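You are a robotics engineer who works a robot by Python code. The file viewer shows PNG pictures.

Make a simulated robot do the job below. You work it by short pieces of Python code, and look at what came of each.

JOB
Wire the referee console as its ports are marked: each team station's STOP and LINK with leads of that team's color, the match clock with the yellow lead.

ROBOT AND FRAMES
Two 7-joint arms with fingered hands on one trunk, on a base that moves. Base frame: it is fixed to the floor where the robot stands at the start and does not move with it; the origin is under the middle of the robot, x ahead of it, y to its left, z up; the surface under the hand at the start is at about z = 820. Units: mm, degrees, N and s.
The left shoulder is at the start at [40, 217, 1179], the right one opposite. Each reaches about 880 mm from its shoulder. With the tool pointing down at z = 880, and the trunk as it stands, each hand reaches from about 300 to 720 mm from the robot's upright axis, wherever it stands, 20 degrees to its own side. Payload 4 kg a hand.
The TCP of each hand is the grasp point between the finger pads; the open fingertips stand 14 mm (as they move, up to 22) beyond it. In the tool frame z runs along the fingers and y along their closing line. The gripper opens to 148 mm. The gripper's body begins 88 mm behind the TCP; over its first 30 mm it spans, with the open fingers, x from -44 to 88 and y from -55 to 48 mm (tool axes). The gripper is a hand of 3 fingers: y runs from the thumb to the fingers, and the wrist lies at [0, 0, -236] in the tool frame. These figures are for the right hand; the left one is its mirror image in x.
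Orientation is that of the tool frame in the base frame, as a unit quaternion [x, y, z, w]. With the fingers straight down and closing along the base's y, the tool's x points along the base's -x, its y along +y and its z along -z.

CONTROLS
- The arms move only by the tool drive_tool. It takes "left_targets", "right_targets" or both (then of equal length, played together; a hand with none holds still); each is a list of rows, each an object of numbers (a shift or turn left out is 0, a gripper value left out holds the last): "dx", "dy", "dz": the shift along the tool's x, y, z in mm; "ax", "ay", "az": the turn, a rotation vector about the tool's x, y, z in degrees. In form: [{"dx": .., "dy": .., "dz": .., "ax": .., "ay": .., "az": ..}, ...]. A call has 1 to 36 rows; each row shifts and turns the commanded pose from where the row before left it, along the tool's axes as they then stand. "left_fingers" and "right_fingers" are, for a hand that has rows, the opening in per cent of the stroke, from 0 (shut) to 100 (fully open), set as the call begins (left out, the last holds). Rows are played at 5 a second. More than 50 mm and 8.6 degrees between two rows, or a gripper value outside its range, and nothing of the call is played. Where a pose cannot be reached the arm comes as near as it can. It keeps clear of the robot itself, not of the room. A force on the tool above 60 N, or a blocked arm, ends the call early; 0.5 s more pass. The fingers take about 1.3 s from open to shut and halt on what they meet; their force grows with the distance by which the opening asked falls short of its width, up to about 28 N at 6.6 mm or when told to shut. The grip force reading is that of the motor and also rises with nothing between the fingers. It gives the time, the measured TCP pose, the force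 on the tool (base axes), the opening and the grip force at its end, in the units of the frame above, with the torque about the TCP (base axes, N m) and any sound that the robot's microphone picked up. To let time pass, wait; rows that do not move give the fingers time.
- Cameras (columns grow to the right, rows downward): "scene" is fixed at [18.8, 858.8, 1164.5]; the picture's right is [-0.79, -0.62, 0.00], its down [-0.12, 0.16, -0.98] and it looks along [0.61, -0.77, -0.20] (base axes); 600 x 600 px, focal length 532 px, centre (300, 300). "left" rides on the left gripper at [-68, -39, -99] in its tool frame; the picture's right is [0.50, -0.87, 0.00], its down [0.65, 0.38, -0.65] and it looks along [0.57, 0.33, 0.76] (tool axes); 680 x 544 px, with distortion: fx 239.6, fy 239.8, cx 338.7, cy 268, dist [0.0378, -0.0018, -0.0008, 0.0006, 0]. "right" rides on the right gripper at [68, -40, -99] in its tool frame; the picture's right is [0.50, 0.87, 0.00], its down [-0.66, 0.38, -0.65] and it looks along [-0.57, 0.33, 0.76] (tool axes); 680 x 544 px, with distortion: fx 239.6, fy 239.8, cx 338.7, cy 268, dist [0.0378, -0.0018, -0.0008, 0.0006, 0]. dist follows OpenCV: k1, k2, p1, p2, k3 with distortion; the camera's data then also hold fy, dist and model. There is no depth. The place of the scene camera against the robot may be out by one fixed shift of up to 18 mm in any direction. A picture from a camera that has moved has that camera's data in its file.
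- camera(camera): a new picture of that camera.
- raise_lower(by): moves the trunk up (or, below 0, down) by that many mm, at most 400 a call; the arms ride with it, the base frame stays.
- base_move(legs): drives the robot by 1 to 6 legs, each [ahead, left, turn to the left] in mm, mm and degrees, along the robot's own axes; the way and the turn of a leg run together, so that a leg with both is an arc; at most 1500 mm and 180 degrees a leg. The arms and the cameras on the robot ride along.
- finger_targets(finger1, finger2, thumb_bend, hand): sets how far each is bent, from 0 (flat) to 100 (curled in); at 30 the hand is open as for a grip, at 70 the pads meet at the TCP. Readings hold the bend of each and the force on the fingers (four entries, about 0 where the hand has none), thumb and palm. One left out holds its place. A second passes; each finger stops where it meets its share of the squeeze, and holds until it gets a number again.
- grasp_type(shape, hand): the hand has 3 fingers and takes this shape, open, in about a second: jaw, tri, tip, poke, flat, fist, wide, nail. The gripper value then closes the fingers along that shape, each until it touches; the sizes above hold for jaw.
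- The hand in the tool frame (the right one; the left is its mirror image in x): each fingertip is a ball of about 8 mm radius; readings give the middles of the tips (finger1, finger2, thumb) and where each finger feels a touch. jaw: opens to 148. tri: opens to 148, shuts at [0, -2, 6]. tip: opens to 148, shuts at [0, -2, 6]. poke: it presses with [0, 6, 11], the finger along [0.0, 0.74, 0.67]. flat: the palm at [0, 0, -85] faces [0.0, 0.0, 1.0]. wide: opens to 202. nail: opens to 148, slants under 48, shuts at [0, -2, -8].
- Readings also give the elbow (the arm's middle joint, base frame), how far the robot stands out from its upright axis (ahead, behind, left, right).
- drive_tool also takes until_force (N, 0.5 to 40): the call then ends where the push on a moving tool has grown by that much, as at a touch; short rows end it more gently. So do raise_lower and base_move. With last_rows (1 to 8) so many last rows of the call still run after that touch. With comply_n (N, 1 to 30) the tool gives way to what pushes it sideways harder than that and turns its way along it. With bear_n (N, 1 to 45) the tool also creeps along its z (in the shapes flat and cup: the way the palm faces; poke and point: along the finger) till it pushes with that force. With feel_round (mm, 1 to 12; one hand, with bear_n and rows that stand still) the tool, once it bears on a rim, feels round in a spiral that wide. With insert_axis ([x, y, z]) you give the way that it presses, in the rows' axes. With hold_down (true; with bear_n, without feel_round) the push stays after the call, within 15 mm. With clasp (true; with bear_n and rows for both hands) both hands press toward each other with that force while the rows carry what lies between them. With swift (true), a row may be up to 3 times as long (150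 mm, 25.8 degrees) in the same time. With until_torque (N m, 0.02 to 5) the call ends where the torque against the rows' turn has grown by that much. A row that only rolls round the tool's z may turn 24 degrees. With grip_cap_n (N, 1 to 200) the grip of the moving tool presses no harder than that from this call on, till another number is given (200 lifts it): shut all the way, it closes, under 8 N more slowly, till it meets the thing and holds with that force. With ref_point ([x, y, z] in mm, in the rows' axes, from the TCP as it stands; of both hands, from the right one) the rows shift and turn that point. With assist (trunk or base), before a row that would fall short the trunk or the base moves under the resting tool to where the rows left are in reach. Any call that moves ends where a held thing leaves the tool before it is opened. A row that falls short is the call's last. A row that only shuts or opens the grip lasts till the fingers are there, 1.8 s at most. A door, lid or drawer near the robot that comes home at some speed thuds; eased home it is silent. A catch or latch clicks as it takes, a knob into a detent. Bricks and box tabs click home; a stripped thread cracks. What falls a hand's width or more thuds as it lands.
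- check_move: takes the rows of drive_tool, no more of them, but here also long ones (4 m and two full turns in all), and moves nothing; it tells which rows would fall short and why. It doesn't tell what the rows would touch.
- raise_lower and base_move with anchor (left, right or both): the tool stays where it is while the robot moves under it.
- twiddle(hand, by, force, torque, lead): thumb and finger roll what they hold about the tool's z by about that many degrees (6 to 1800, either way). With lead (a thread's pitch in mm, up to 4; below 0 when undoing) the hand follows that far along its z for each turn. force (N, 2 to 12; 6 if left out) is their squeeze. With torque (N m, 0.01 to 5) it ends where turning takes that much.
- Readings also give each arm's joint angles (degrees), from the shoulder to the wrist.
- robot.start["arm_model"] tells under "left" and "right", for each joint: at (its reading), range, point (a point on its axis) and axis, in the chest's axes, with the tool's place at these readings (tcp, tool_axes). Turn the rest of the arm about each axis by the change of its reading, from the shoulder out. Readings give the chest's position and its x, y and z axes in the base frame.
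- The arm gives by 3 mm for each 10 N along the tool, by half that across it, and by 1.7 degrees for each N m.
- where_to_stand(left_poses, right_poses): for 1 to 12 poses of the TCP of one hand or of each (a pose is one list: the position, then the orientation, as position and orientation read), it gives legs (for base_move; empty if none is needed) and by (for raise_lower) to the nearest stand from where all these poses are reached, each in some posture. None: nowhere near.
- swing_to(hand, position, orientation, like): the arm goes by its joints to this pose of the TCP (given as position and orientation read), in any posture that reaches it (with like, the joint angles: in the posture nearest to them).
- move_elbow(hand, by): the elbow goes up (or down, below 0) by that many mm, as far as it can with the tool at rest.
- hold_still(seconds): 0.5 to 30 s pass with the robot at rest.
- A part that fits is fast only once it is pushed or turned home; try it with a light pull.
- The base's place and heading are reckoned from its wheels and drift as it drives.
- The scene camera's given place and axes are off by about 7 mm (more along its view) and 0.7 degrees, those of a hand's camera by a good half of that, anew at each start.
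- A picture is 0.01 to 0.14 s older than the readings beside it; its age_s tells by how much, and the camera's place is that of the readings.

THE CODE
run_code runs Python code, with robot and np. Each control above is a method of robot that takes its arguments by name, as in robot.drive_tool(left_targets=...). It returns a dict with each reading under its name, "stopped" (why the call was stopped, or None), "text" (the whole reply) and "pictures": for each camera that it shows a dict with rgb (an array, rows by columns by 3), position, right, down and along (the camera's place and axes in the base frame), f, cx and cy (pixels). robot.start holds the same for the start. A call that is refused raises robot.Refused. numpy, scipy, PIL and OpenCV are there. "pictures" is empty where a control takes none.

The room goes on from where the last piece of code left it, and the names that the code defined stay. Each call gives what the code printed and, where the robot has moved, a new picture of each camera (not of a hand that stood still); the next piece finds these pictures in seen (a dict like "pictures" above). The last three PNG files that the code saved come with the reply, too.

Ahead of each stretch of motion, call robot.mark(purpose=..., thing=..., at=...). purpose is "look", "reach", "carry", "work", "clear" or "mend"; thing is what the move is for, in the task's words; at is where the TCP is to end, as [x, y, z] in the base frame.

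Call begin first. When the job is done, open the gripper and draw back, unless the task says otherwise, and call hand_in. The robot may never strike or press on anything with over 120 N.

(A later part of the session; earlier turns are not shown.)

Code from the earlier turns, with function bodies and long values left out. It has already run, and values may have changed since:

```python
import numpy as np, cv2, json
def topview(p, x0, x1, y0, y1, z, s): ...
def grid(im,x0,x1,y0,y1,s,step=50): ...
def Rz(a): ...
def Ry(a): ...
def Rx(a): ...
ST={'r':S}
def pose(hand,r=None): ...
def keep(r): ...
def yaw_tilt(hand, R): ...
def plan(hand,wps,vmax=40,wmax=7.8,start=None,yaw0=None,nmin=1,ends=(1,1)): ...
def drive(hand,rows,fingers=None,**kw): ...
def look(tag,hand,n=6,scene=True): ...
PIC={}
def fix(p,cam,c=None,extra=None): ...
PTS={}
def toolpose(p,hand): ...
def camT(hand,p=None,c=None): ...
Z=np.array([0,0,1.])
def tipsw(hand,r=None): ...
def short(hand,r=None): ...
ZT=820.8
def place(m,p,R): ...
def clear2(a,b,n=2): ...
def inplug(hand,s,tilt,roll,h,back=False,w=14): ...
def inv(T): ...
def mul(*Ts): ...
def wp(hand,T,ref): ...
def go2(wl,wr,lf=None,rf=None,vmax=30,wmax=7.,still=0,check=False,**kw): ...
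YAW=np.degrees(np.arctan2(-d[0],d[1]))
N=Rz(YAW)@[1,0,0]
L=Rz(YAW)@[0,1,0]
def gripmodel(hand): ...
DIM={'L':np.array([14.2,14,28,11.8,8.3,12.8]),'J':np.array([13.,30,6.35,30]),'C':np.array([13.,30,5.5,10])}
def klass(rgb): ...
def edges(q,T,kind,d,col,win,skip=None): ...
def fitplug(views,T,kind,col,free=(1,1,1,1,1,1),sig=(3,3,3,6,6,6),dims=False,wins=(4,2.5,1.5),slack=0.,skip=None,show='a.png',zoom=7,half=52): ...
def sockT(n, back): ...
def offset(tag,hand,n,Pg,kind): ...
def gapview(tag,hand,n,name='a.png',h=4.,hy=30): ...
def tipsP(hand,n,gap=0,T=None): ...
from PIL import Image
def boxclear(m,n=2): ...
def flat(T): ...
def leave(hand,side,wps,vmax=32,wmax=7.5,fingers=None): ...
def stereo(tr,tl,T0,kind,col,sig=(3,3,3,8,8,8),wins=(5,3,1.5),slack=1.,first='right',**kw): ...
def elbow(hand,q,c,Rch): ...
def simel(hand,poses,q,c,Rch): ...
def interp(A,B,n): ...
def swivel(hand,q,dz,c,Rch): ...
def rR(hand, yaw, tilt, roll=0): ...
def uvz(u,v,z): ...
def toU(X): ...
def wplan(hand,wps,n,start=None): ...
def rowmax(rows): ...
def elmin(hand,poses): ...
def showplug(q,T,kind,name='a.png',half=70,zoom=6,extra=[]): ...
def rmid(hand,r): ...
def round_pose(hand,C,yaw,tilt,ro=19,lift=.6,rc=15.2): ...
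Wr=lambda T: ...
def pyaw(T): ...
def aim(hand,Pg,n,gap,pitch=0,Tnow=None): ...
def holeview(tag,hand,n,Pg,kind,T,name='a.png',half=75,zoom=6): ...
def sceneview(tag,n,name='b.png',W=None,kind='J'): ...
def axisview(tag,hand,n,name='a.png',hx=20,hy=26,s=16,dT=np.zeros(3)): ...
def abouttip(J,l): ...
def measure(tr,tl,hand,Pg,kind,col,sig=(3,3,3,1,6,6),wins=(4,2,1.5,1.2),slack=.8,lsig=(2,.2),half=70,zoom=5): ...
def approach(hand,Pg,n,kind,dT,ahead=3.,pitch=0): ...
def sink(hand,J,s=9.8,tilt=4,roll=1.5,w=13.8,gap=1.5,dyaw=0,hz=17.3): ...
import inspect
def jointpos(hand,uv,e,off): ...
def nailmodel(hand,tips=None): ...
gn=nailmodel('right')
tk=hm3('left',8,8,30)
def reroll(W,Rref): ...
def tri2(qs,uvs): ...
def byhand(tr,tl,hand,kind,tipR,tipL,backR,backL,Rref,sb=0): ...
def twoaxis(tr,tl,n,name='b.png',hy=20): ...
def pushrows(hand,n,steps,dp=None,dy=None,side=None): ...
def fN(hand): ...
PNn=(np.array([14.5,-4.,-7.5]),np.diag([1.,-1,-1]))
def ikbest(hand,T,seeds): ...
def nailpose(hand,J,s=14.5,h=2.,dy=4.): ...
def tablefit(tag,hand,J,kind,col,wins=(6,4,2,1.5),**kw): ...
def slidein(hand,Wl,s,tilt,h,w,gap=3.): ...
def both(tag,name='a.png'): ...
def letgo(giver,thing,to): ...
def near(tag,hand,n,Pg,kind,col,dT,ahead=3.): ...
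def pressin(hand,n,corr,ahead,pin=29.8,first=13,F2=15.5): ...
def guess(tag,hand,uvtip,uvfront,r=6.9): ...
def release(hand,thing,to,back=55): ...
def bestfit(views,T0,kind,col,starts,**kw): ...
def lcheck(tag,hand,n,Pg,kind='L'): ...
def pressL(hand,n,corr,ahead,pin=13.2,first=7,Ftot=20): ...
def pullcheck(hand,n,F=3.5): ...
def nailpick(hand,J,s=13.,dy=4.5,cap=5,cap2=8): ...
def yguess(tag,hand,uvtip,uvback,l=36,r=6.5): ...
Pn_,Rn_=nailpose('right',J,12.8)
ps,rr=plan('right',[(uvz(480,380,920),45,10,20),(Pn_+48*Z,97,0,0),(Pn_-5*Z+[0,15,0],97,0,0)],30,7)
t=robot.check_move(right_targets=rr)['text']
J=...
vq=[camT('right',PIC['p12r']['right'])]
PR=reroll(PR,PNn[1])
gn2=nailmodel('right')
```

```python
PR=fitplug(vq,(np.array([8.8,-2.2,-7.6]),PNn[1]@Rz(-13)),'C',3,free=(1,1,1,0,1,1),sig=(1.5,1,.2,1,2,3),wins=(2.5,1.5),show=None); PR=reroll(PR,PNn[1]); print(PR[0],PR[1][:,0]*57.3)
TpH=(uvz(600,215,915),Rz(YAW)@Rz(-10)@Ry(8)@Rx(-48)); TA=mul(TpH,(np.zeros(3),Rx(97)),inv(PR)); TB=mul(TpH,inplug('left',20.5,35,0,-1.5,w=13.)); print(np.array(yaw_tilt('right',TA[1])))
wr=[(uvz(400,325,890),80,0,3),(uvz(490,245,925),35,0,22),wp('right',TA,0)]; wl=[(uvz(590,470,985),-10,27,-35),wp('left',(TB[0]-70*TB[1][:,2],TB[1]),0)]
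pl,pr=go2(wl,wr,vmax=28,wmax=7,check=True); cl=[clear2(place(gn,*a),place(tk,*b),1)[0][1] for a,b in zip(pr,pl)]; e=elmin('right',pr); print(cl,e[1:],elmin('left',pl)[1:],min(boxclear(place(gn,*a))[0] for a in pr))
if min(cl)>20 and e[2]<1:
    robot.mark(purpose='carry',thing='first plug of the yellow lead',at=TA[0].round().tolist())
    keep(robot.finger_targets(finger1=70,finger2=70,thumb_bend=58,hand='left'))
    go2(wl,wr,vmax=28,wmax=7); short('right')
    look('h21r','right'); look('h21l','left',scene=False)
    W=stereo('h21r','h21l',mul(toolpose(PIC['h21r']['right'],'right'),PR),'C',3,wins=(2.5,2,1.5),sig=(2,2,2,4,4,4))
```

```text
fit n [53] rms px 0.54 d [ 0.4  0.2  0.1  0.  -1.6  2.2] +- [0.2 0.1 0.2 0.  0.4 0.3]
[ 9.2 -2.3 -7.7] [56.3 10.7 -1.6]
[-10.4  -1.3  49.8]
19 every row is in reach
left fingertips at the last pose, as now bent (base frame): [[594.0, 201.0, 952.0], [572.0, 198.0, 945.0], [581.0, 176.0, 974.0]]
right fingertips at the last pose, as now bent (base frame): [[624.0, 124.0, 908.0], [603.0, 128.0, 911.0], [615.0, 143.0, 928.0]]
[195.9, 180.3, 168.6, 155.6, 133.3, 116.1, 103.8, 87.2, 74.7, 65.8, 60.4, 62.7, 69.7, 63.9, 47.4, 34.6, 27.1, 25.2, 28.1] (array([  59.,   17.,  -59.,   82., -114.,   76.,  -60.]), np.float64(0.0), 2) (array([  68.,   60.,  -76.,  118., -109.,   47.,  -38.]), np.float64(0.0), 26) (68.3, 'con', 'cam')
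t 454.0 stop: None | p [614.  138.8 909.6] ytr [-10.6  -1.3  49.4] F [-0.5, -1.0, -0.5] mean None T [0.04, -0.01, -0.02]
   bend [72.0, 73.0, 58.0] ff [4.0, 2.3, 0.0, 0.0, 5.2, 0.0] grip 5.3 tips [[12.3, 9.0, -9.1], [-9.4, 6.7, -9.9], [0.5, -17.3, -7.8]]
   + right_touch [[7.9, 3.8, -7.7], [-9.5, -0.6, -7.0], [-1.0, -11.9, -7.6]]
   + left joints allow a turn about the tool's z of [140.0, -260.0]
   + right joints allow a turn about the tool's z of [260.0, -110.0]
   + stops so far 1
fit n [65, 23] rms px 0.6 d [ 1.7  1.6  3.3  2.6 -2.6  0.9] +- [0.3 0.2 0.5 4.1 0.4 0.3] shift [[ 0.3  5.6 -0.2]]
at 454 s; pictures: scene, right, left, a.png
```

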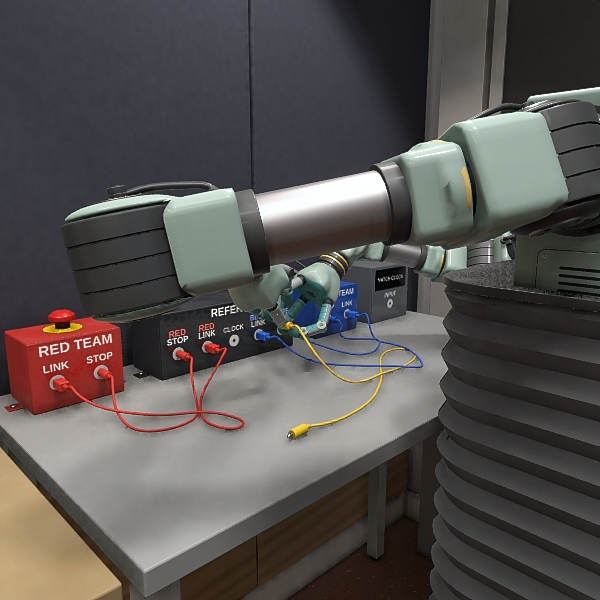

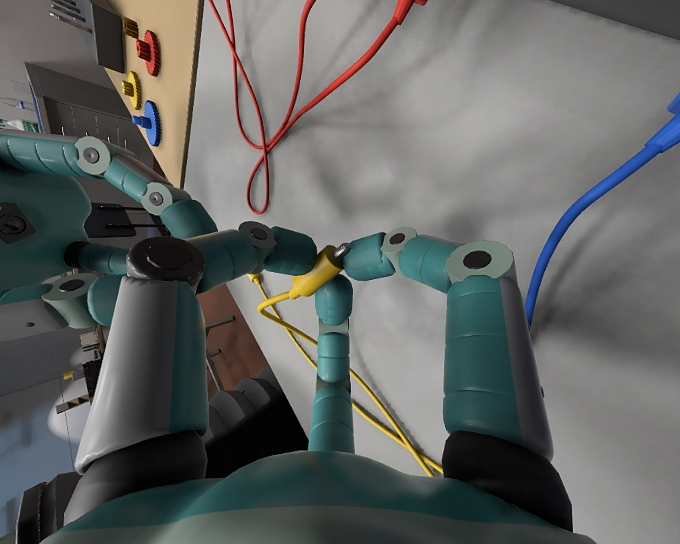

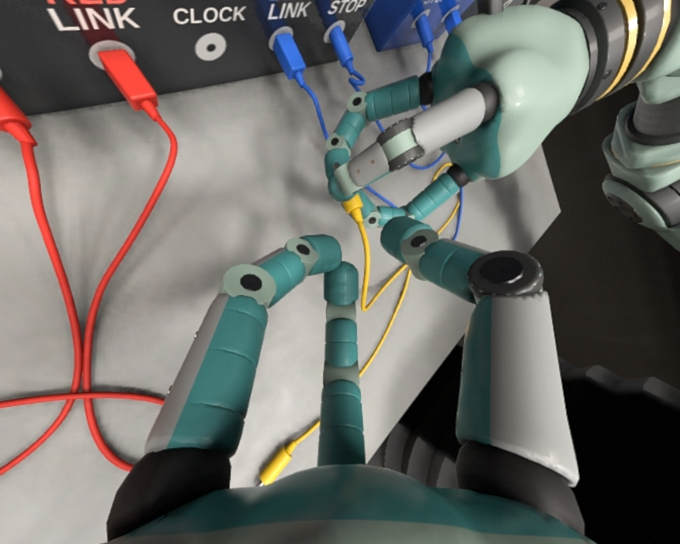

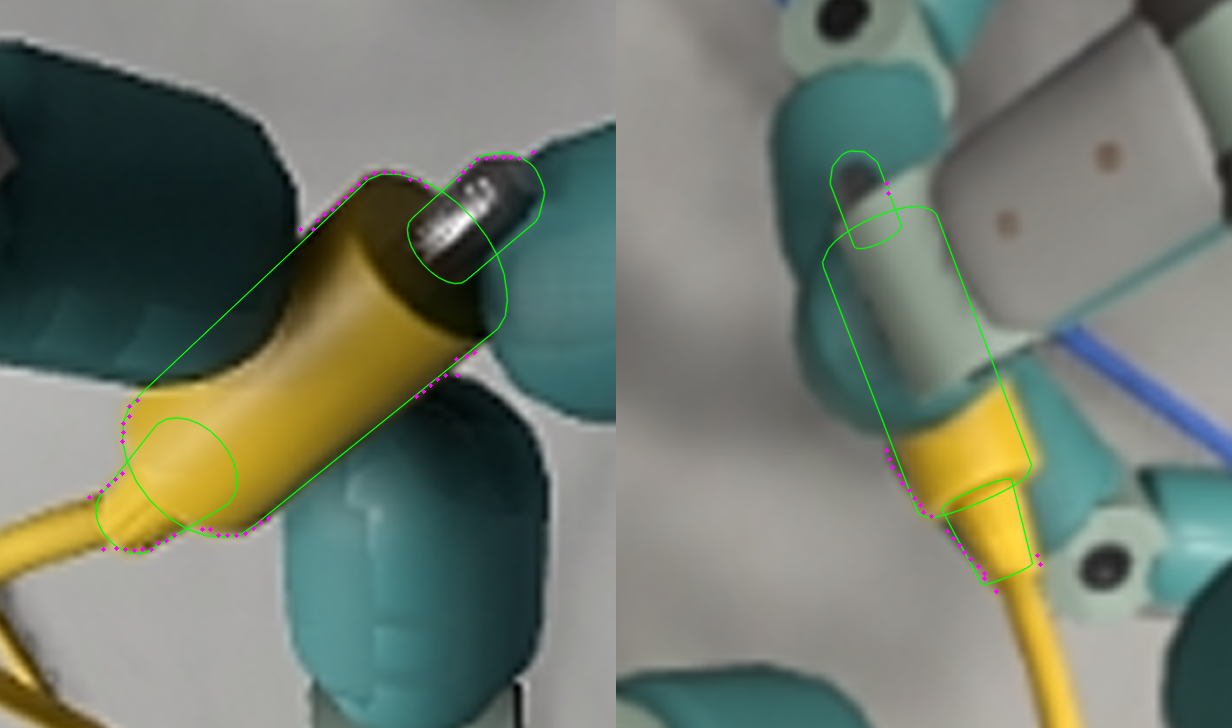

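```python
print(toU(np.array(ST['r']['right_elbow'])),ST['r']['right_joint angles'])
vl=fix(PIC['h21l']['left'],'left'); vl['position']=vl['position']-np.array([.8,.6,1.6]); vr=fix(PIC['h21r']['right'],'right')
DIM['C']=np.array([13.8,29.,5.5,9.3])
W,d=fitplug([vr,vl],mul(toolpose(PIC['h21r']['right'],'right'),PR),'C',3,sig=(2,2,2,1,4,4),wins=(2.5,2,1.5),slack=.5,dims=True); print(mul(inv(toolpose(PIC['h21r']['right'],'right')),W)[0])
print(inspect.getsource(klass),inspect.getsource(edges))
```

```text
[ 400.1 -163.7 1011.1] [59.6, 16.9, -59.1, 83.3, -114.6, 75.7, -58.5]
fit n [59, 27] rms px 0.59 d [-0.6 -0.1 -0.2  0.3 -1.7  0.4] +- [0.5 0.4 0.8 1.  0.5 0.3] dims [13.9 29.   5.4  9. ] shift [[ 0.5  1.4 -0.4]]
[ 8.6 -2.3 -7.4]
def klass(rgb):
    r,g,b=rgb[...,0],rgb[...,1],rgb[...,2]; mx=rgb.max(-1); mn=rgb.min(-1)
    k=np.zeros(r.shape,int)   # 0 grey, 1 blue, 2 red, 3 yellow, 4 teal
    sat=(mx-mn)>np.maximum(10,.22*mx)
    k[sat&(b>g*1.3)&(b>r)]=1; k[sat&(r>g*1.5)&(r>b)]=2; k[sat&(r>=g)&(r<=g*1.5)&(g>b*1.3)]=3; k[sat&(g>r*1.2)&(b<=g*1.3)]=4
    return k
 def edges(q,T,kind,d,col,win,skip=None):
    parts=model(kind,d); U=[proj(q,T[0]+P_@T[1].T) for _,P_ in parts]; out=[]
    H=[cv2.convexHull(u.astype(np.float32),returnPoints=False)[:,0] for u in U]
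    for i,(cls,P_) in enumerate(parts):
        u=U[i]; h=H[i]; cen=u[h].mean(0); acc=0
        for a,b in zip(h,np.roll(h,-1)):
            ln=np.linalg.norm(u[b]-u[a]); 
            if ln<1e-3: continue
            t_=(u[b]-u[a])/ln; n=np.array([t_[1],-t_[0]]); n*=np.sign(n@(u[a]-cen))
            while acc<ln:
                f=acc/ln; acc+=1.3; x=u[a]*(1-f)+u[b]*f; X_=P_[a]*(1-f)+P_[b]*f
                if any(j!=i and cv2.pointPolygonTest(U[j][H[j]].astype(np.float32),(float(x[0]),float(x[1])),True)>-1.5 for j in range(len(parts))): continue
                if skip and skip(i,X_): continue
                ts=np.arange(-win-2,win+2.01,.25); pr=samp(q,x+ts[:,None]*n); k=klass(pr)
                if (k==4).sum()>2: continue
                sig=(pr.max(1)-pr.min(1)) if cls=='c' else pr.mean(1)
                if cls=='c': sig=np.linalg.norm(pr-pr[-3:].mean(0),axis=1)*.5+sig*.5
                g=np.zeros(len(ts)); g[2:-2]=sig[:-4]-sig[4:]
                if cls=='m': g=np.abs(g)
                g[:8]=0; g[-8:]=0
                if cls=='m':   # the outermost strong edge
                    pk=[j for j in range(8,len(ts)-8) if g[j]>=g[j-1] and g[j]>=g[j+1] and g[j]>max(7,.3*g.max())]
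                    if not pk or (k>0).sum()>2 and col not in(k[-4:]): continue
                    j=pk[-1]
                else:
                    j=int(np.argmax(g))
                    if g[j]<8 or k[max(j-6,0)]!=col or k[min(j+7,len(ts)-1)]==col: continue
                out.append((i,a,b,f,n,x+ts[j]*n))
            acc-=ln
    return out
at 454 s; pictures: a.png
```

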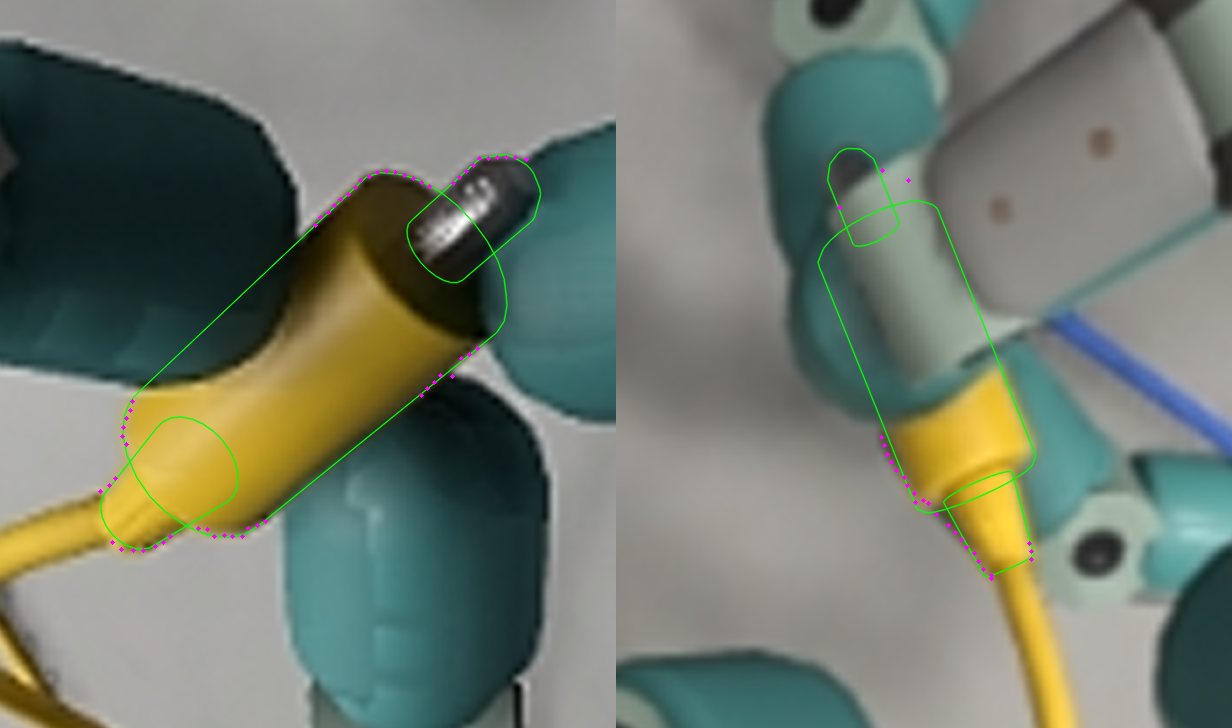

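```python
DIM['C']=np.array([13.85,29.,5.45,9.])
gW=place(nailmodel('right'),*toolpose(PIC['h21r']['right'],'right'))
for dr in (0,-4,4):
    Wx=reroll(W,TpH[1]@Rx(dr)); print(dr,clear2(gW,place(hm3('left',8,8,16),*mul(Wx,inplug('left',20.5,35,0,-1.5,w=13.8))),4))
Wl=reroll((W[0]+np.array([1.2,1.3,1.5]),W[1]),TpH[1])
robot.mark(purpose='reach',thing='first plug of the yellow lead',at=TB[0].round().tolist())
TB=slidein('left',Wl,20.5,35,-1.5,13.8); print(ST['r']['right_finger forces'],ST['r'].get('left_touch')); both('h22')
```

```text
0 [(('f2_0', 'thnail'), -1.9), (('f2_0', 'th0'), -0.5), (('thnail', 'f-0'), 0.7), (('f2nail', 'f-0'), 3.6)]
-4 [(('f2_0', 'thnail'), -1.0), (('f2_0', 'th0'), -0.0), (('thnail', 'f-0'), 1.5), (('f2nail', 'f-0'), 3.1)]
4 [(('f2_0', 'thnail'), -2.9), (('f2_0', 'th0'), -1.0), (('thnail', 'f-0'), -0.0), (('th_0', 'f-0'), 3.3)]
off [ 0.7  3.9 -0.8] None [0.1, 0.0, 0.0, 0.0, 0.0, 0.0]
off [-0.   0.9  0.9] None [1.2, 0.0, 0.0, 0.0, 0.0, 0.0] tips [[-14.7  14.6   3.2]
 [-27.   13.5  -4.8]
 [-21.1 -22.7  -0.5]]
[4.0, 2.4, 0.0, 0.0, 5.6, 0.0] [[-3.7, 0.3, 6.8], None, None]
at 458 s; pictures: scene, left, a.png
```

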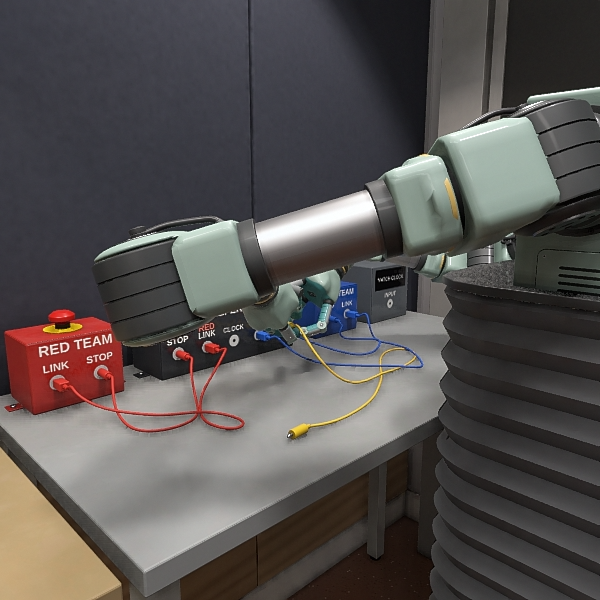

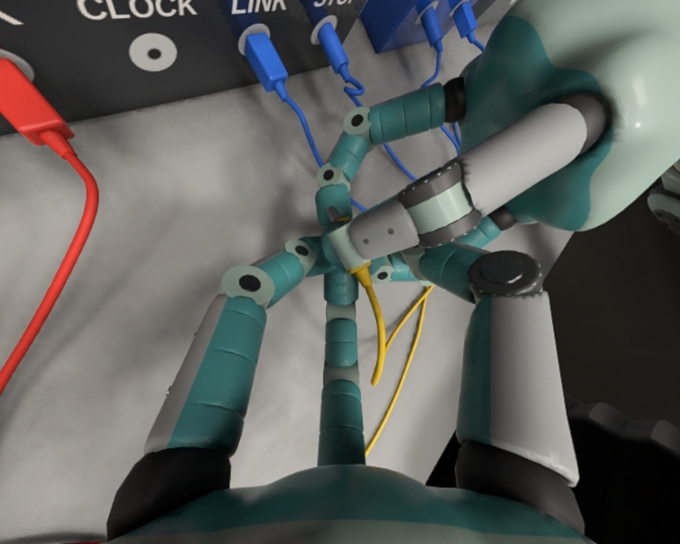

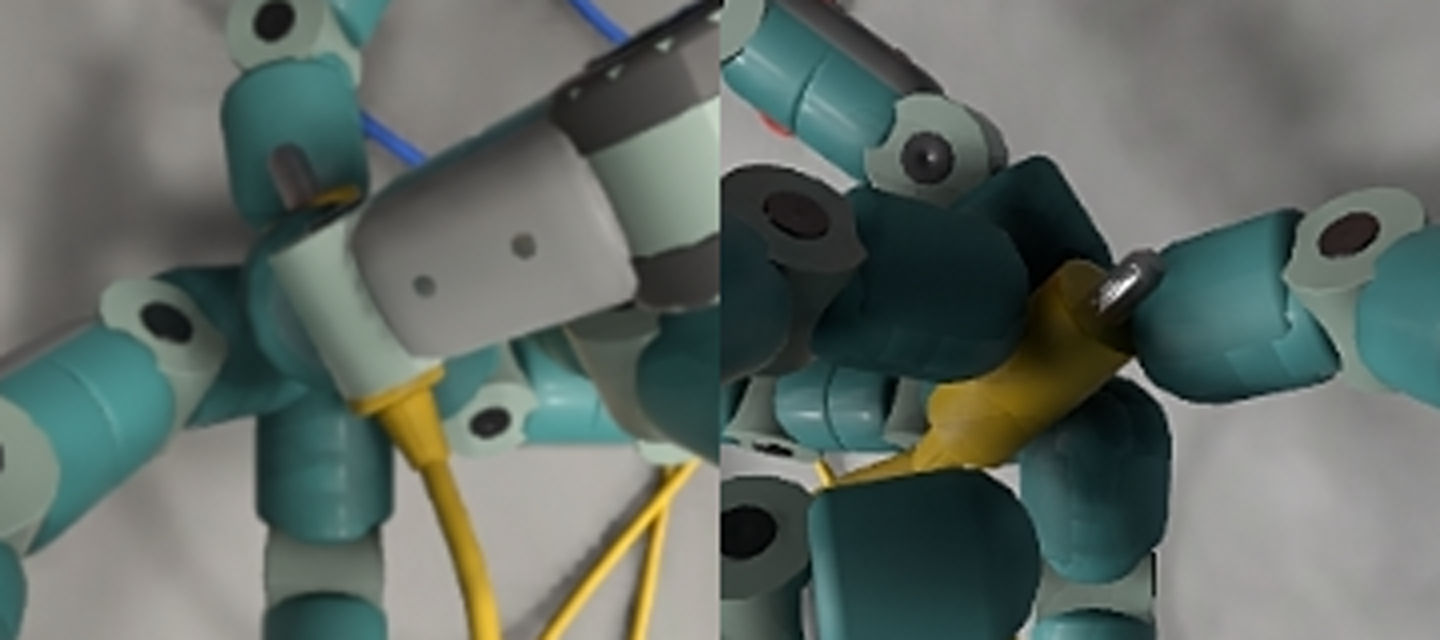

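```python
keep(robot.finger_targets(thumb_bend=75,hand='left')); short('left'); print(ST['r']['right_finger forces'])
ff=ST['r']['left_finger forces']
if ff[4]>15 and min(ff[:2])>5:
    Pg=mul(inv(pose('left')),(Wl[0]+2*Wl[1][:,1],Wl[1]))
    letgo('right','first plug of the yellow lead',uvz(610,75,940)); short('left')
    look('h23r','right',scene=False); look('h23l','left',scene=False)
    Tl=toolpose(PIC['h23l']['left'],'left'); vs=[fix(PIC['h23l']['left'],'left'),fix(PIC['h23r']['right'],'right')]
    W=bestfit(vs,mul(Tl,Pg),'C',3,[(0,y,z,a,b) for y,z,a,b in((0,0,0,0),(1,-1,4,2),(2,-2,8,4),(0,-1,0,0),(1,-2,6,0),(-1,0,-3,-2))],free=(1,1,1,0,1,1),sig=(2,2,2,1,5,5),wins=(3,2),slack=1.)
    W=fitplug(vs,W,'C',3,free=(1,1,1,0,1,1),sig=(2,2,2,1,5,5),wins=(2,1.5),slack=1.)
    PB=mul(inv(Tl),W); print(PB[0],np.array(yaw_tilt('left',inv(PB)[1])),(tipsw('left')-W[0])@W[1])
```

```text
t 459.0 stop: None | p [601.8 148.2 916.3] ytr [-11.8  25.2 -47.6] F [-1.7, -0.9, 1.5] mean [-0.64, -0.28, 0.64] T [-0.07, 0.0, -0.03]
   bend [69.0, 70.0, 68.0] ff [10.4, 8.1, 0.0, 0.1, 20.0, 0.0] grip 19.7 tips [[-8.7, 6.2, 5.8], [6.7, 5.8, 6.2], [-0.5, -16.1, 7.3]]
   + left_touch [[-7.1, 1.0, 6.6], [5.1, 1.7, 3.3], [-0.6, -12.7, 8.4]]
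   + right_touch [[7.5, 4.3, -8.4], [-7.7, 1.0, -8.3], [-1.3, -12.3, -6.6]]
   + stops so far 1
[4.9, 3.3, 0.0, 0.1, 6.8, 0.0]
giver grip 0.0
t 462.3 stop: None | p [602.2 148.5 915.9] ytr [-11.5  25.2 -47.6] F [0.1, -0.2, 0.4] mean None T [0.01, 0.0, 0.01]
   bend [69.0, 70.0, 68.0] ff [11.4, 7.4, 0.0, 0.1, 18.1, 0.0] grip 18.1 tips [[-8.7, 6.2, 5.8], [6.6, 7.1, 5.7], [0.0, -16.3, 7.8]]
   + left_touch [[-6.3, 1.0, 6.8], [4.9, 1.0, 2.4], [-1.4, -11.4, 6.8]]
   + right joints allow a turn about the tool's z of [260.0, -110.0]
   + stops so far 1
[(119, '0.42'), (117, '0.44'), (119, '0.45'), (118, '0.46'), (117, '0.49'), (118, '0.57')]
fit n [76, 47] rms px 0.44 d [ 0.1 -0.  -0.1 -0.   0.2  0.1] +- [0.2 0.2 0.6 0.  0.3 0.2] shift [[ 1.   0.  -0.7]]
[-16.5  -4.9  18.8] [ 0.5 39.4  0.1] [[-14.7  12.    4.3]
 [-26.6  12.7  -5.3]
 [-19.9 -10.6  -2.7]]
at 462 s; pictures: scene, right, left, a.png
```

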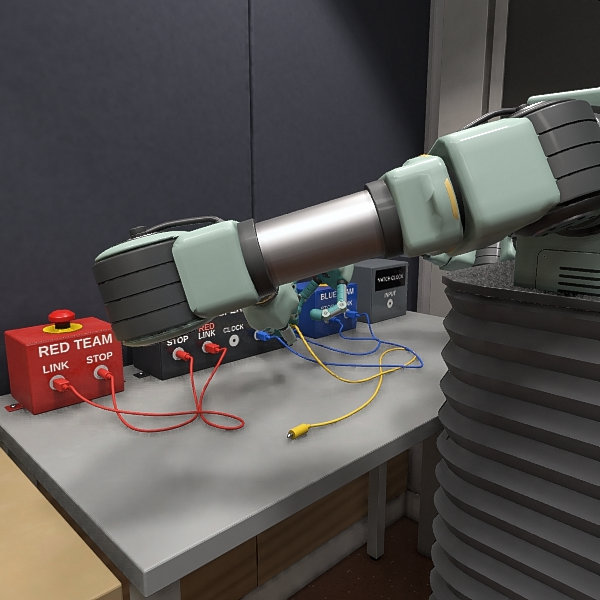

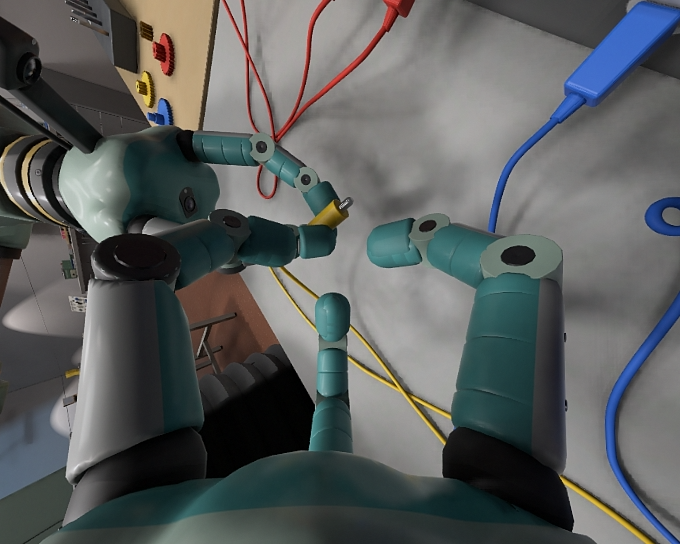

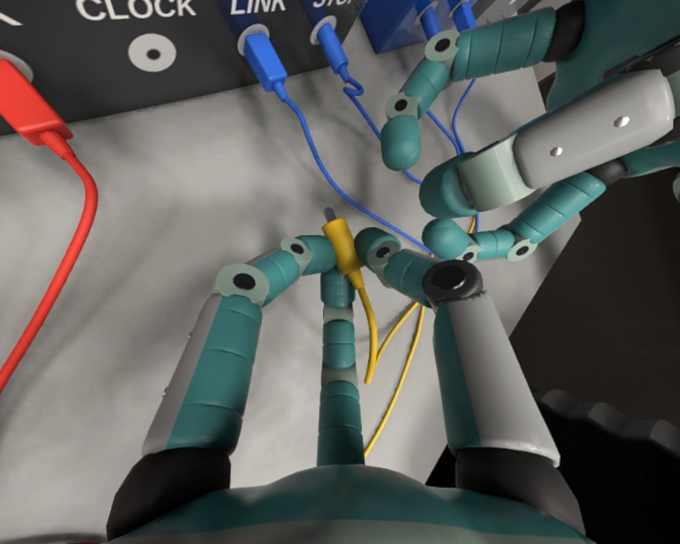

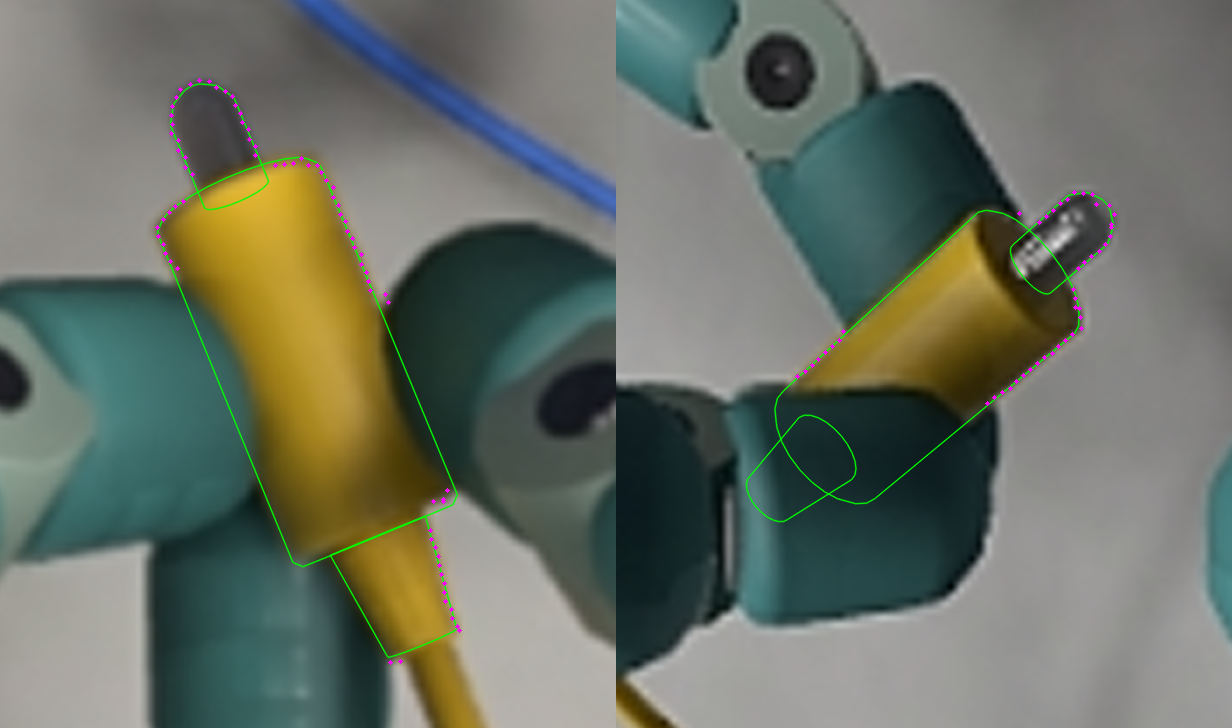

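```python
def tosock(m,n,l=45,r=9):
    cab=np.array([PTS[n]-k*N for k in range(0,l,3)]); return round(float((np.linalg.norm(m[0][:,None,:3]-cab[None],axis=2)-m[0][:,None,3]-r).min()),1)
for ro in (-30,-36,-42):
    Tf=mul((PTS['cC'],Rz(YAW)@Rx(ro)),inv(PB)); m=place(gripmodel('left'),*Tf); T1=(Tf[0]-19*N,Tf[1]); print(ro,boxclear(m,1),tosock(m,'cRL',60),tosock(m,'cBL'),elmin('left',interp(pose('left'),T1,6))[1:])
Tf=mul((PTS['cC'],Rz(YAW)@Rx(-36)),inv(PB)); T1=(Tf[0]-19.5*N-.8*L,Tf[1])
wl=[wp('left',(T1[0]-22*N+14*Z,T1[1]),0),wp('left',T1,0)]; wr=[(uvz(610,85,940),-8,22,42)]
pl,pr=go2(wl,wr,vmax=22,wmax=6.5,check=True); cl=[clear2(place(gn,*a),place(tk,*b),1)[0][1] for a,b in zip(pr,pl)]; print(cl,elmin('right',pr)[1:],boxclear(place(gn,*pr[-1])))
if min(cl)>10:
    robot.mark(purpose='carry',thing='first plug of the yellow lead',at=T1[0].round().tolist())
    go2(wl,wr,vmax=22,wmax=6.5); short('left'); print(ST['r']['left_joint angles'],toU(np.array(ST['r']['right_elbow'])))
    lcheck('q1','left','cC',PB,'C'); showplug(camT('left',PIC['q1l']['left']),PB,'C','a.png',half=55,zoom=7)
```

```text
-30 [(7.1, 'con', 'f-1')] 16.7 37.5 (array([  65.,   38.,  -80.,   97., -153.,   54.,  -22.]), np.float64(0.0), 11)
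-36 [(7.1, 'con', 'f-1')] 11.9 38.3 (array([  61.,   39.,  -76.,   97., -150.,   48.,  -21.]), np.float64(0.0), 14)
-42 [(7.1, 'con', 'f-1')] 6.6 38.3 (array([  58.,   40.,  -73.,   95., -145.,   41.,  -21.]), np.float64(0.0), 19)
7 every row is in reach
left fingertips at the last pose, as now bent (base frame): [[721.0, 147.0, 863.0], [707.0, 144.0, 855.0], [712.0, 125.0, 871.0]]
right fingertips at the last pose, as now bent (base frame): [[632.0, -22.0, 942.0], [590.0, -4.0, 929.0], [615.0, 18.0, 963.0]]
[19.5, 27.3, 39.5, 57.1, 78.0, 100.0, 111.9] (array([  57.,   35.,  -56.,  105., -133.,   74.,  -44.]), np.float64(0.0), 31) [(88.7, 'con', 'f1_0'), (89.7, 'blue', 'f1_2')]
t 464.7 stop: None | p [709.6 142.  866.2] ytr [ -7.2  38.8 -36. ] F [0.2, 0.3, -0.5] mean None T [0.01, 0.0, -0.02]
   bend [69.0, 70.0, 68.0] ff [11.5, 7.2, 0.1, 0.0, 18.1, 0.0] grip 18.3 tips [[-8.7, 6.2, 5.8], [6.6, 7.1, 5.7], [0.0, -16.3, 7.8]]
   + left_touch [[-6.9, 0.6, 7.1], [4.9, 1.3, 2.8], [-1.4, -12.2, 7.1]]
   + left joints allow a turn about the tool's z of [200.0, -240.0]
   + right joints allow a turn about the tool's z of [250.0, -240.0]
   + stops so far 1
[62.2, 39.8, -77.9, 98.2, -150.3, 47.5, -19.0] [ 357.9 -277.1 1026.2]
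seen ['cC'] shift NLZ [-0.1  0.5 -0.2] +- [0.6 0.7 1.8] res [-0.  0.]
tip [-8.5 -1.   1.9] [-36.1   0.   -0.1]
left camera at [-46.9  43.8 125.2] slope 0.35
right camera at [ -89.2 -198.2  187.7] slope -1.06
at 465 s; pictures: scene, right, left, b.png, a.png
```

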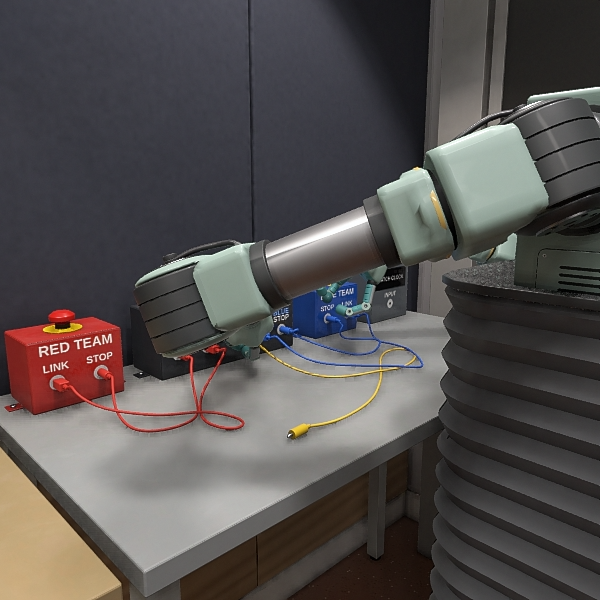

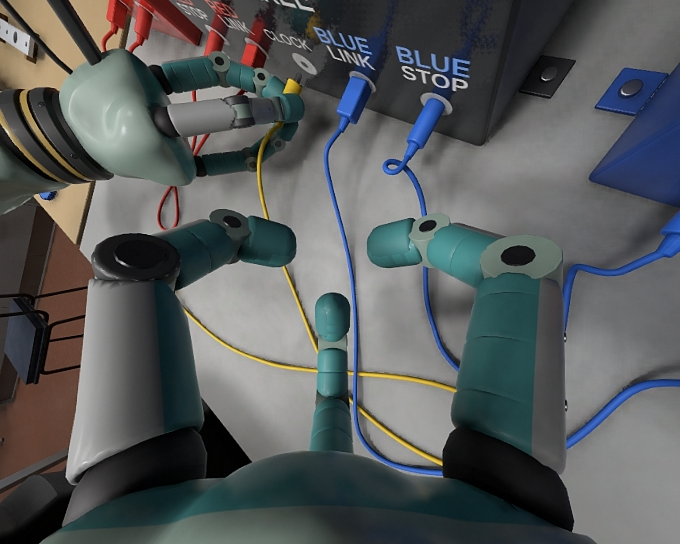

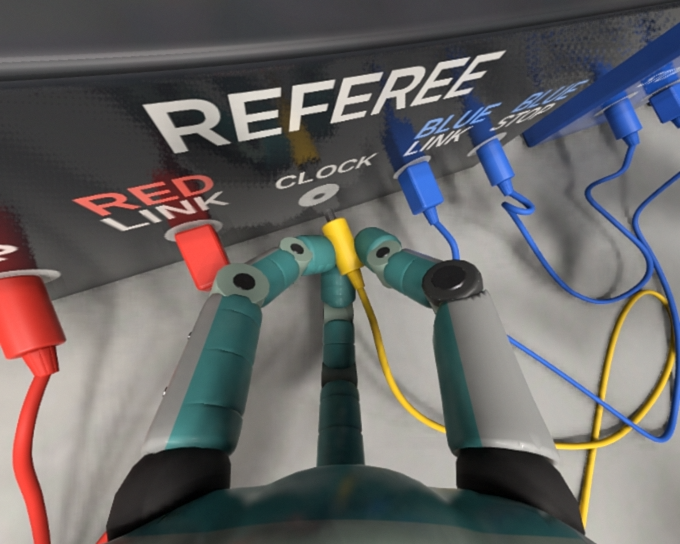

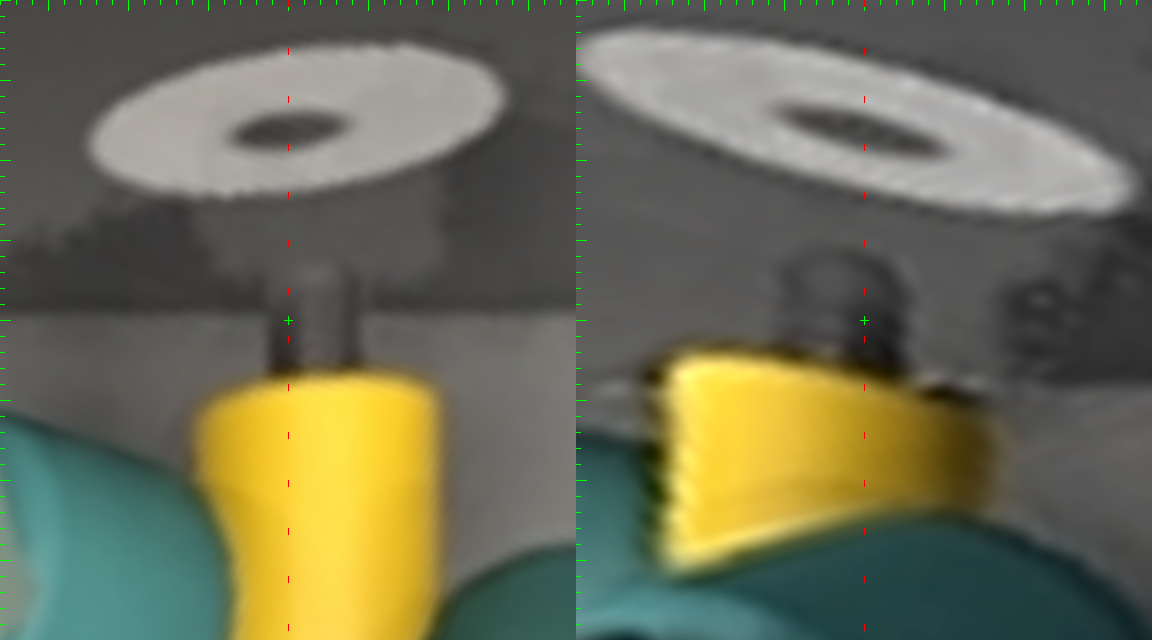

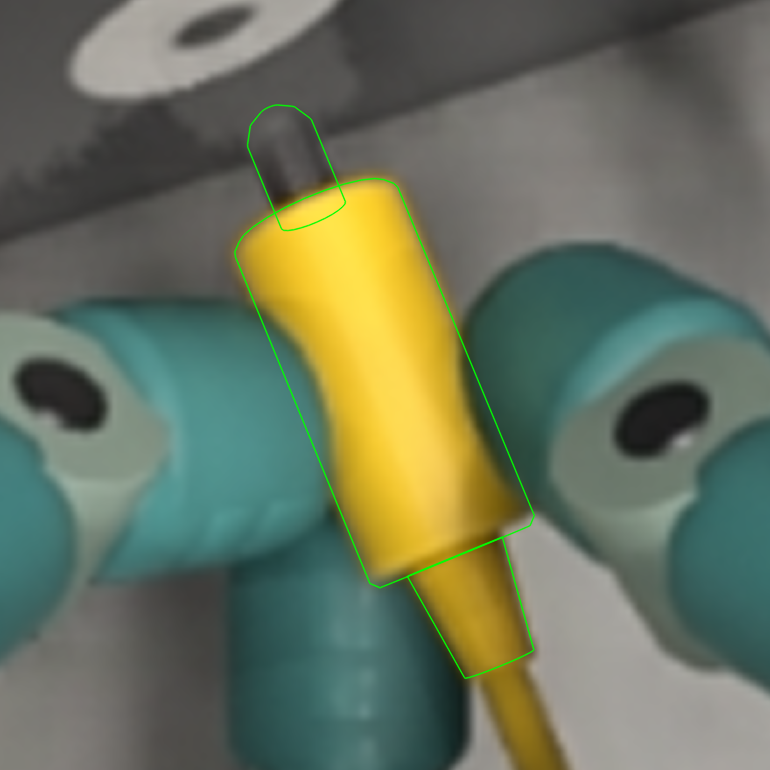

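```python
robot.mark(purpose='work',thing='first plug of the yellow lead into the console CLOCK port',at=Tf[0].round().tolist())
corr=.9*L-1.8*Z
drive('left',pushrows('left','cC',[2.6,2.2,1.4],side=[corr*.5,corr*.4,corr*.1])+[dict(dx=0.)]); fN('left'); lcheck('q2','left','cC',PB,'C')
```

```text
t 465.7 stop None at [690.7 237.9 864.1] F(NLZ) [ 0.2 -0.2 -0.4] ff [11.5, 7.1, 0.1, 0.0, 18.1, 0.1]
seen ['cC'] shift NLZ [0.7 0.5 0. ] +- [0.5 0.8 1.8] res [-0. -0.]
tip [-3.   0.3  0.4] [-36.1  -0.   -0.2]
left camera at [-41.5  45.  123.6] slope 0.36
right camera at [ -88.8 -197.6  187.4] slope -1.05
at 466 s; pictures: scene, left, b.png
```

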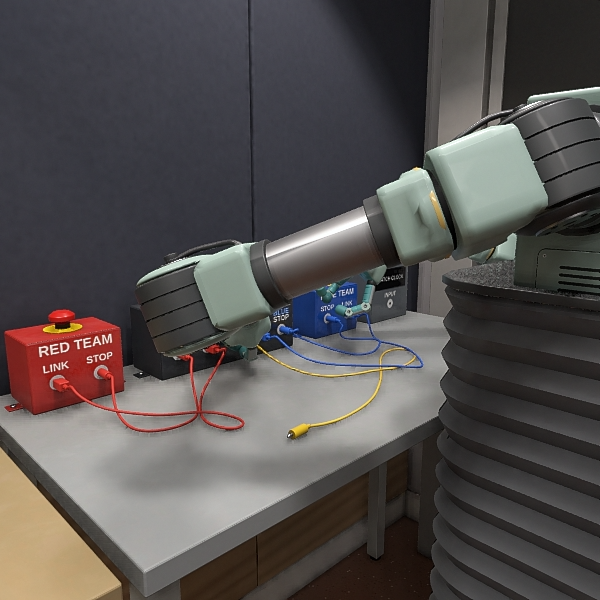

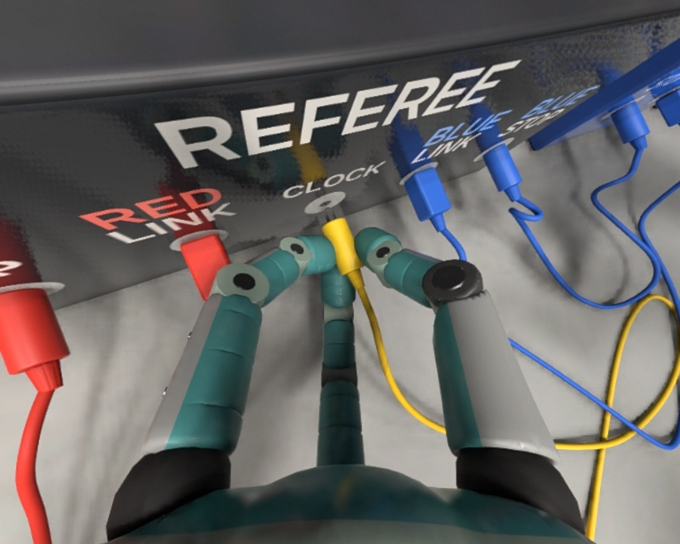

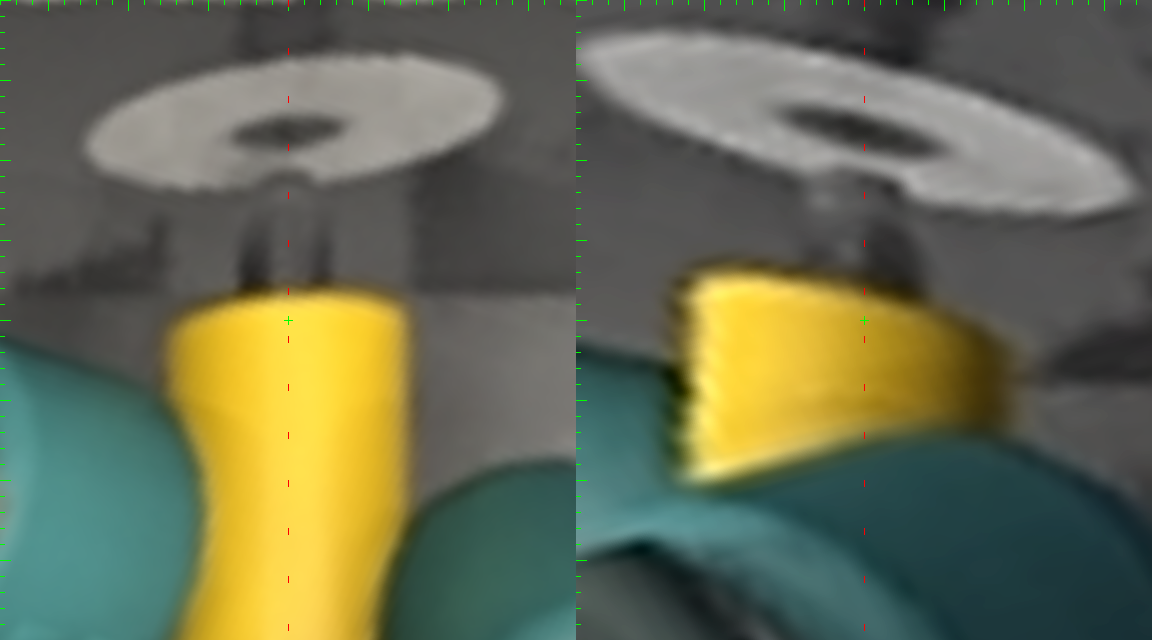

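```python
ok=pressL('left','cC',-.1*L-.2*Z,3.,pin=9.,first=5,Ftot=17); lcheck('q3','left','cC',PB,'C')
```

```text
t 467.2 stop None at [695.4 237.3 862.7] F(NLZ) [-4.9 -0.4  0. ] ff [12.2, 7.4, 0.0, 0.0, 19.5, 0.1]
moved [ 4.7 -0.6 -1.4]
t 469.3 stop None at [707.1 233.9 863.8] F(NLZ) [-12.8  -3.4   1.3] ff [10.0, 5.4, 0.1, 0.0, 15.4, 0.0] snap
moved [16.4 -3.9 -0.3]
tip [14.3 -3.7 -1.1] [-36.2   0.2  -0.6]
left camera at [-23.4  41.5 122.2] slope 0.34
right camera at [ -90.5 -198.9  186.5] slope -1.07
at 469 s; pictures: scene, left, b.png
```

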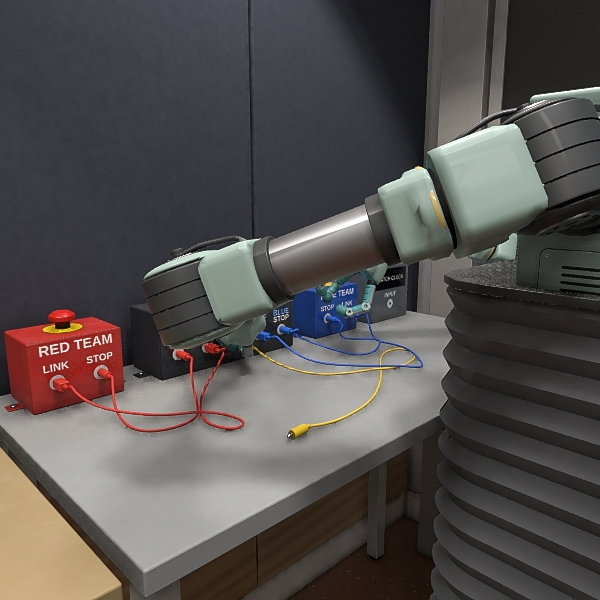

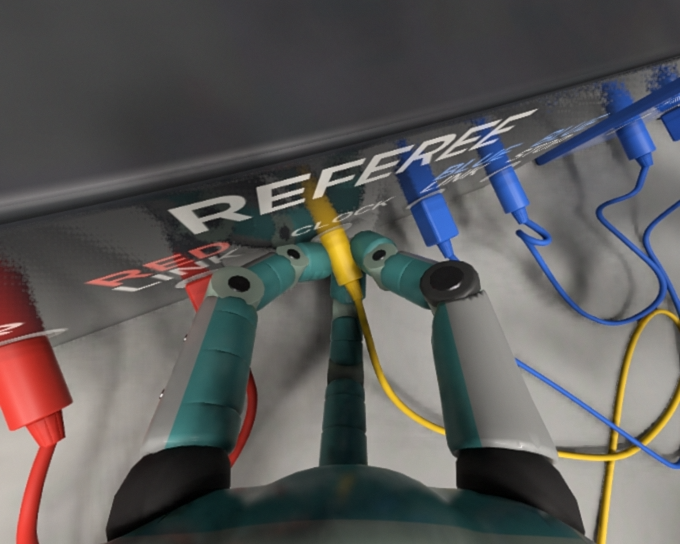

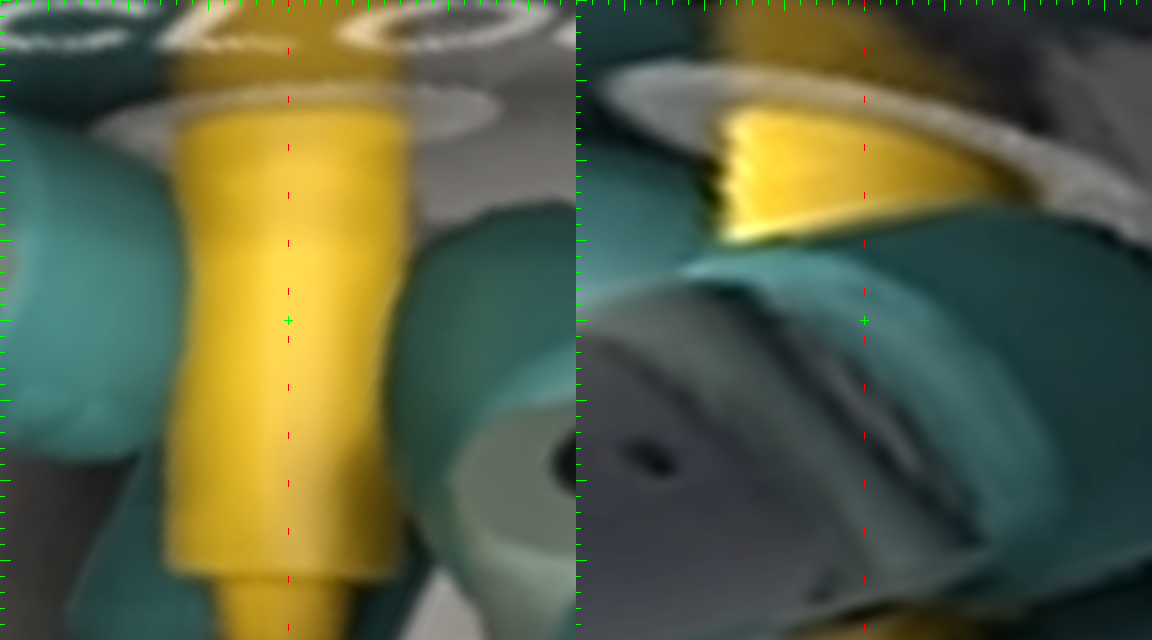

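```python
f0=-(np.array(ST['r']['left_ft_force'])@N)
drive('left',pushrows('left','cC',[-2.4,-2.2,-1.5,-1.2,-1.],side=[.3*L]*2+[0]*3)+[dict(dx=0.)]*2,until_force=f0+4); fN('left'); lcheck('q4','left','cC',PB,'C'); print(ST['r'].get('left_touch'))
x0,x1,y0,y1=330,700,-330,400
Image.fromarray(grid(topview(fix(PIC['q4r']['right'],'right'),x0,x1,y0,y1,ZT+4,1.7),x0,x1,y0,y1,1.7,50)).save('a.png')
```

```text
t 470.8 stop None at [704.4 236.  863.9] F(NLZ) [-1.5 -2.7  0.3] ff [10.4, 5.7, 0.0, 0.0, 13.5, 0.1]
tip [11.1 -1.7 -0.2] [-36.2  -0.1  -0.1]
left camera at [-27.5  43.1 122.9] slope 0.35
right camera at [ -90.3 -198.2  186.4] slope -1.06
[[-6.9, 4.3, 6.9], [7.7, -1.0, 3.3], [-0.2, -9.1, 6.0]]
at 471 s; pictures: scene, b.png, a.png
```

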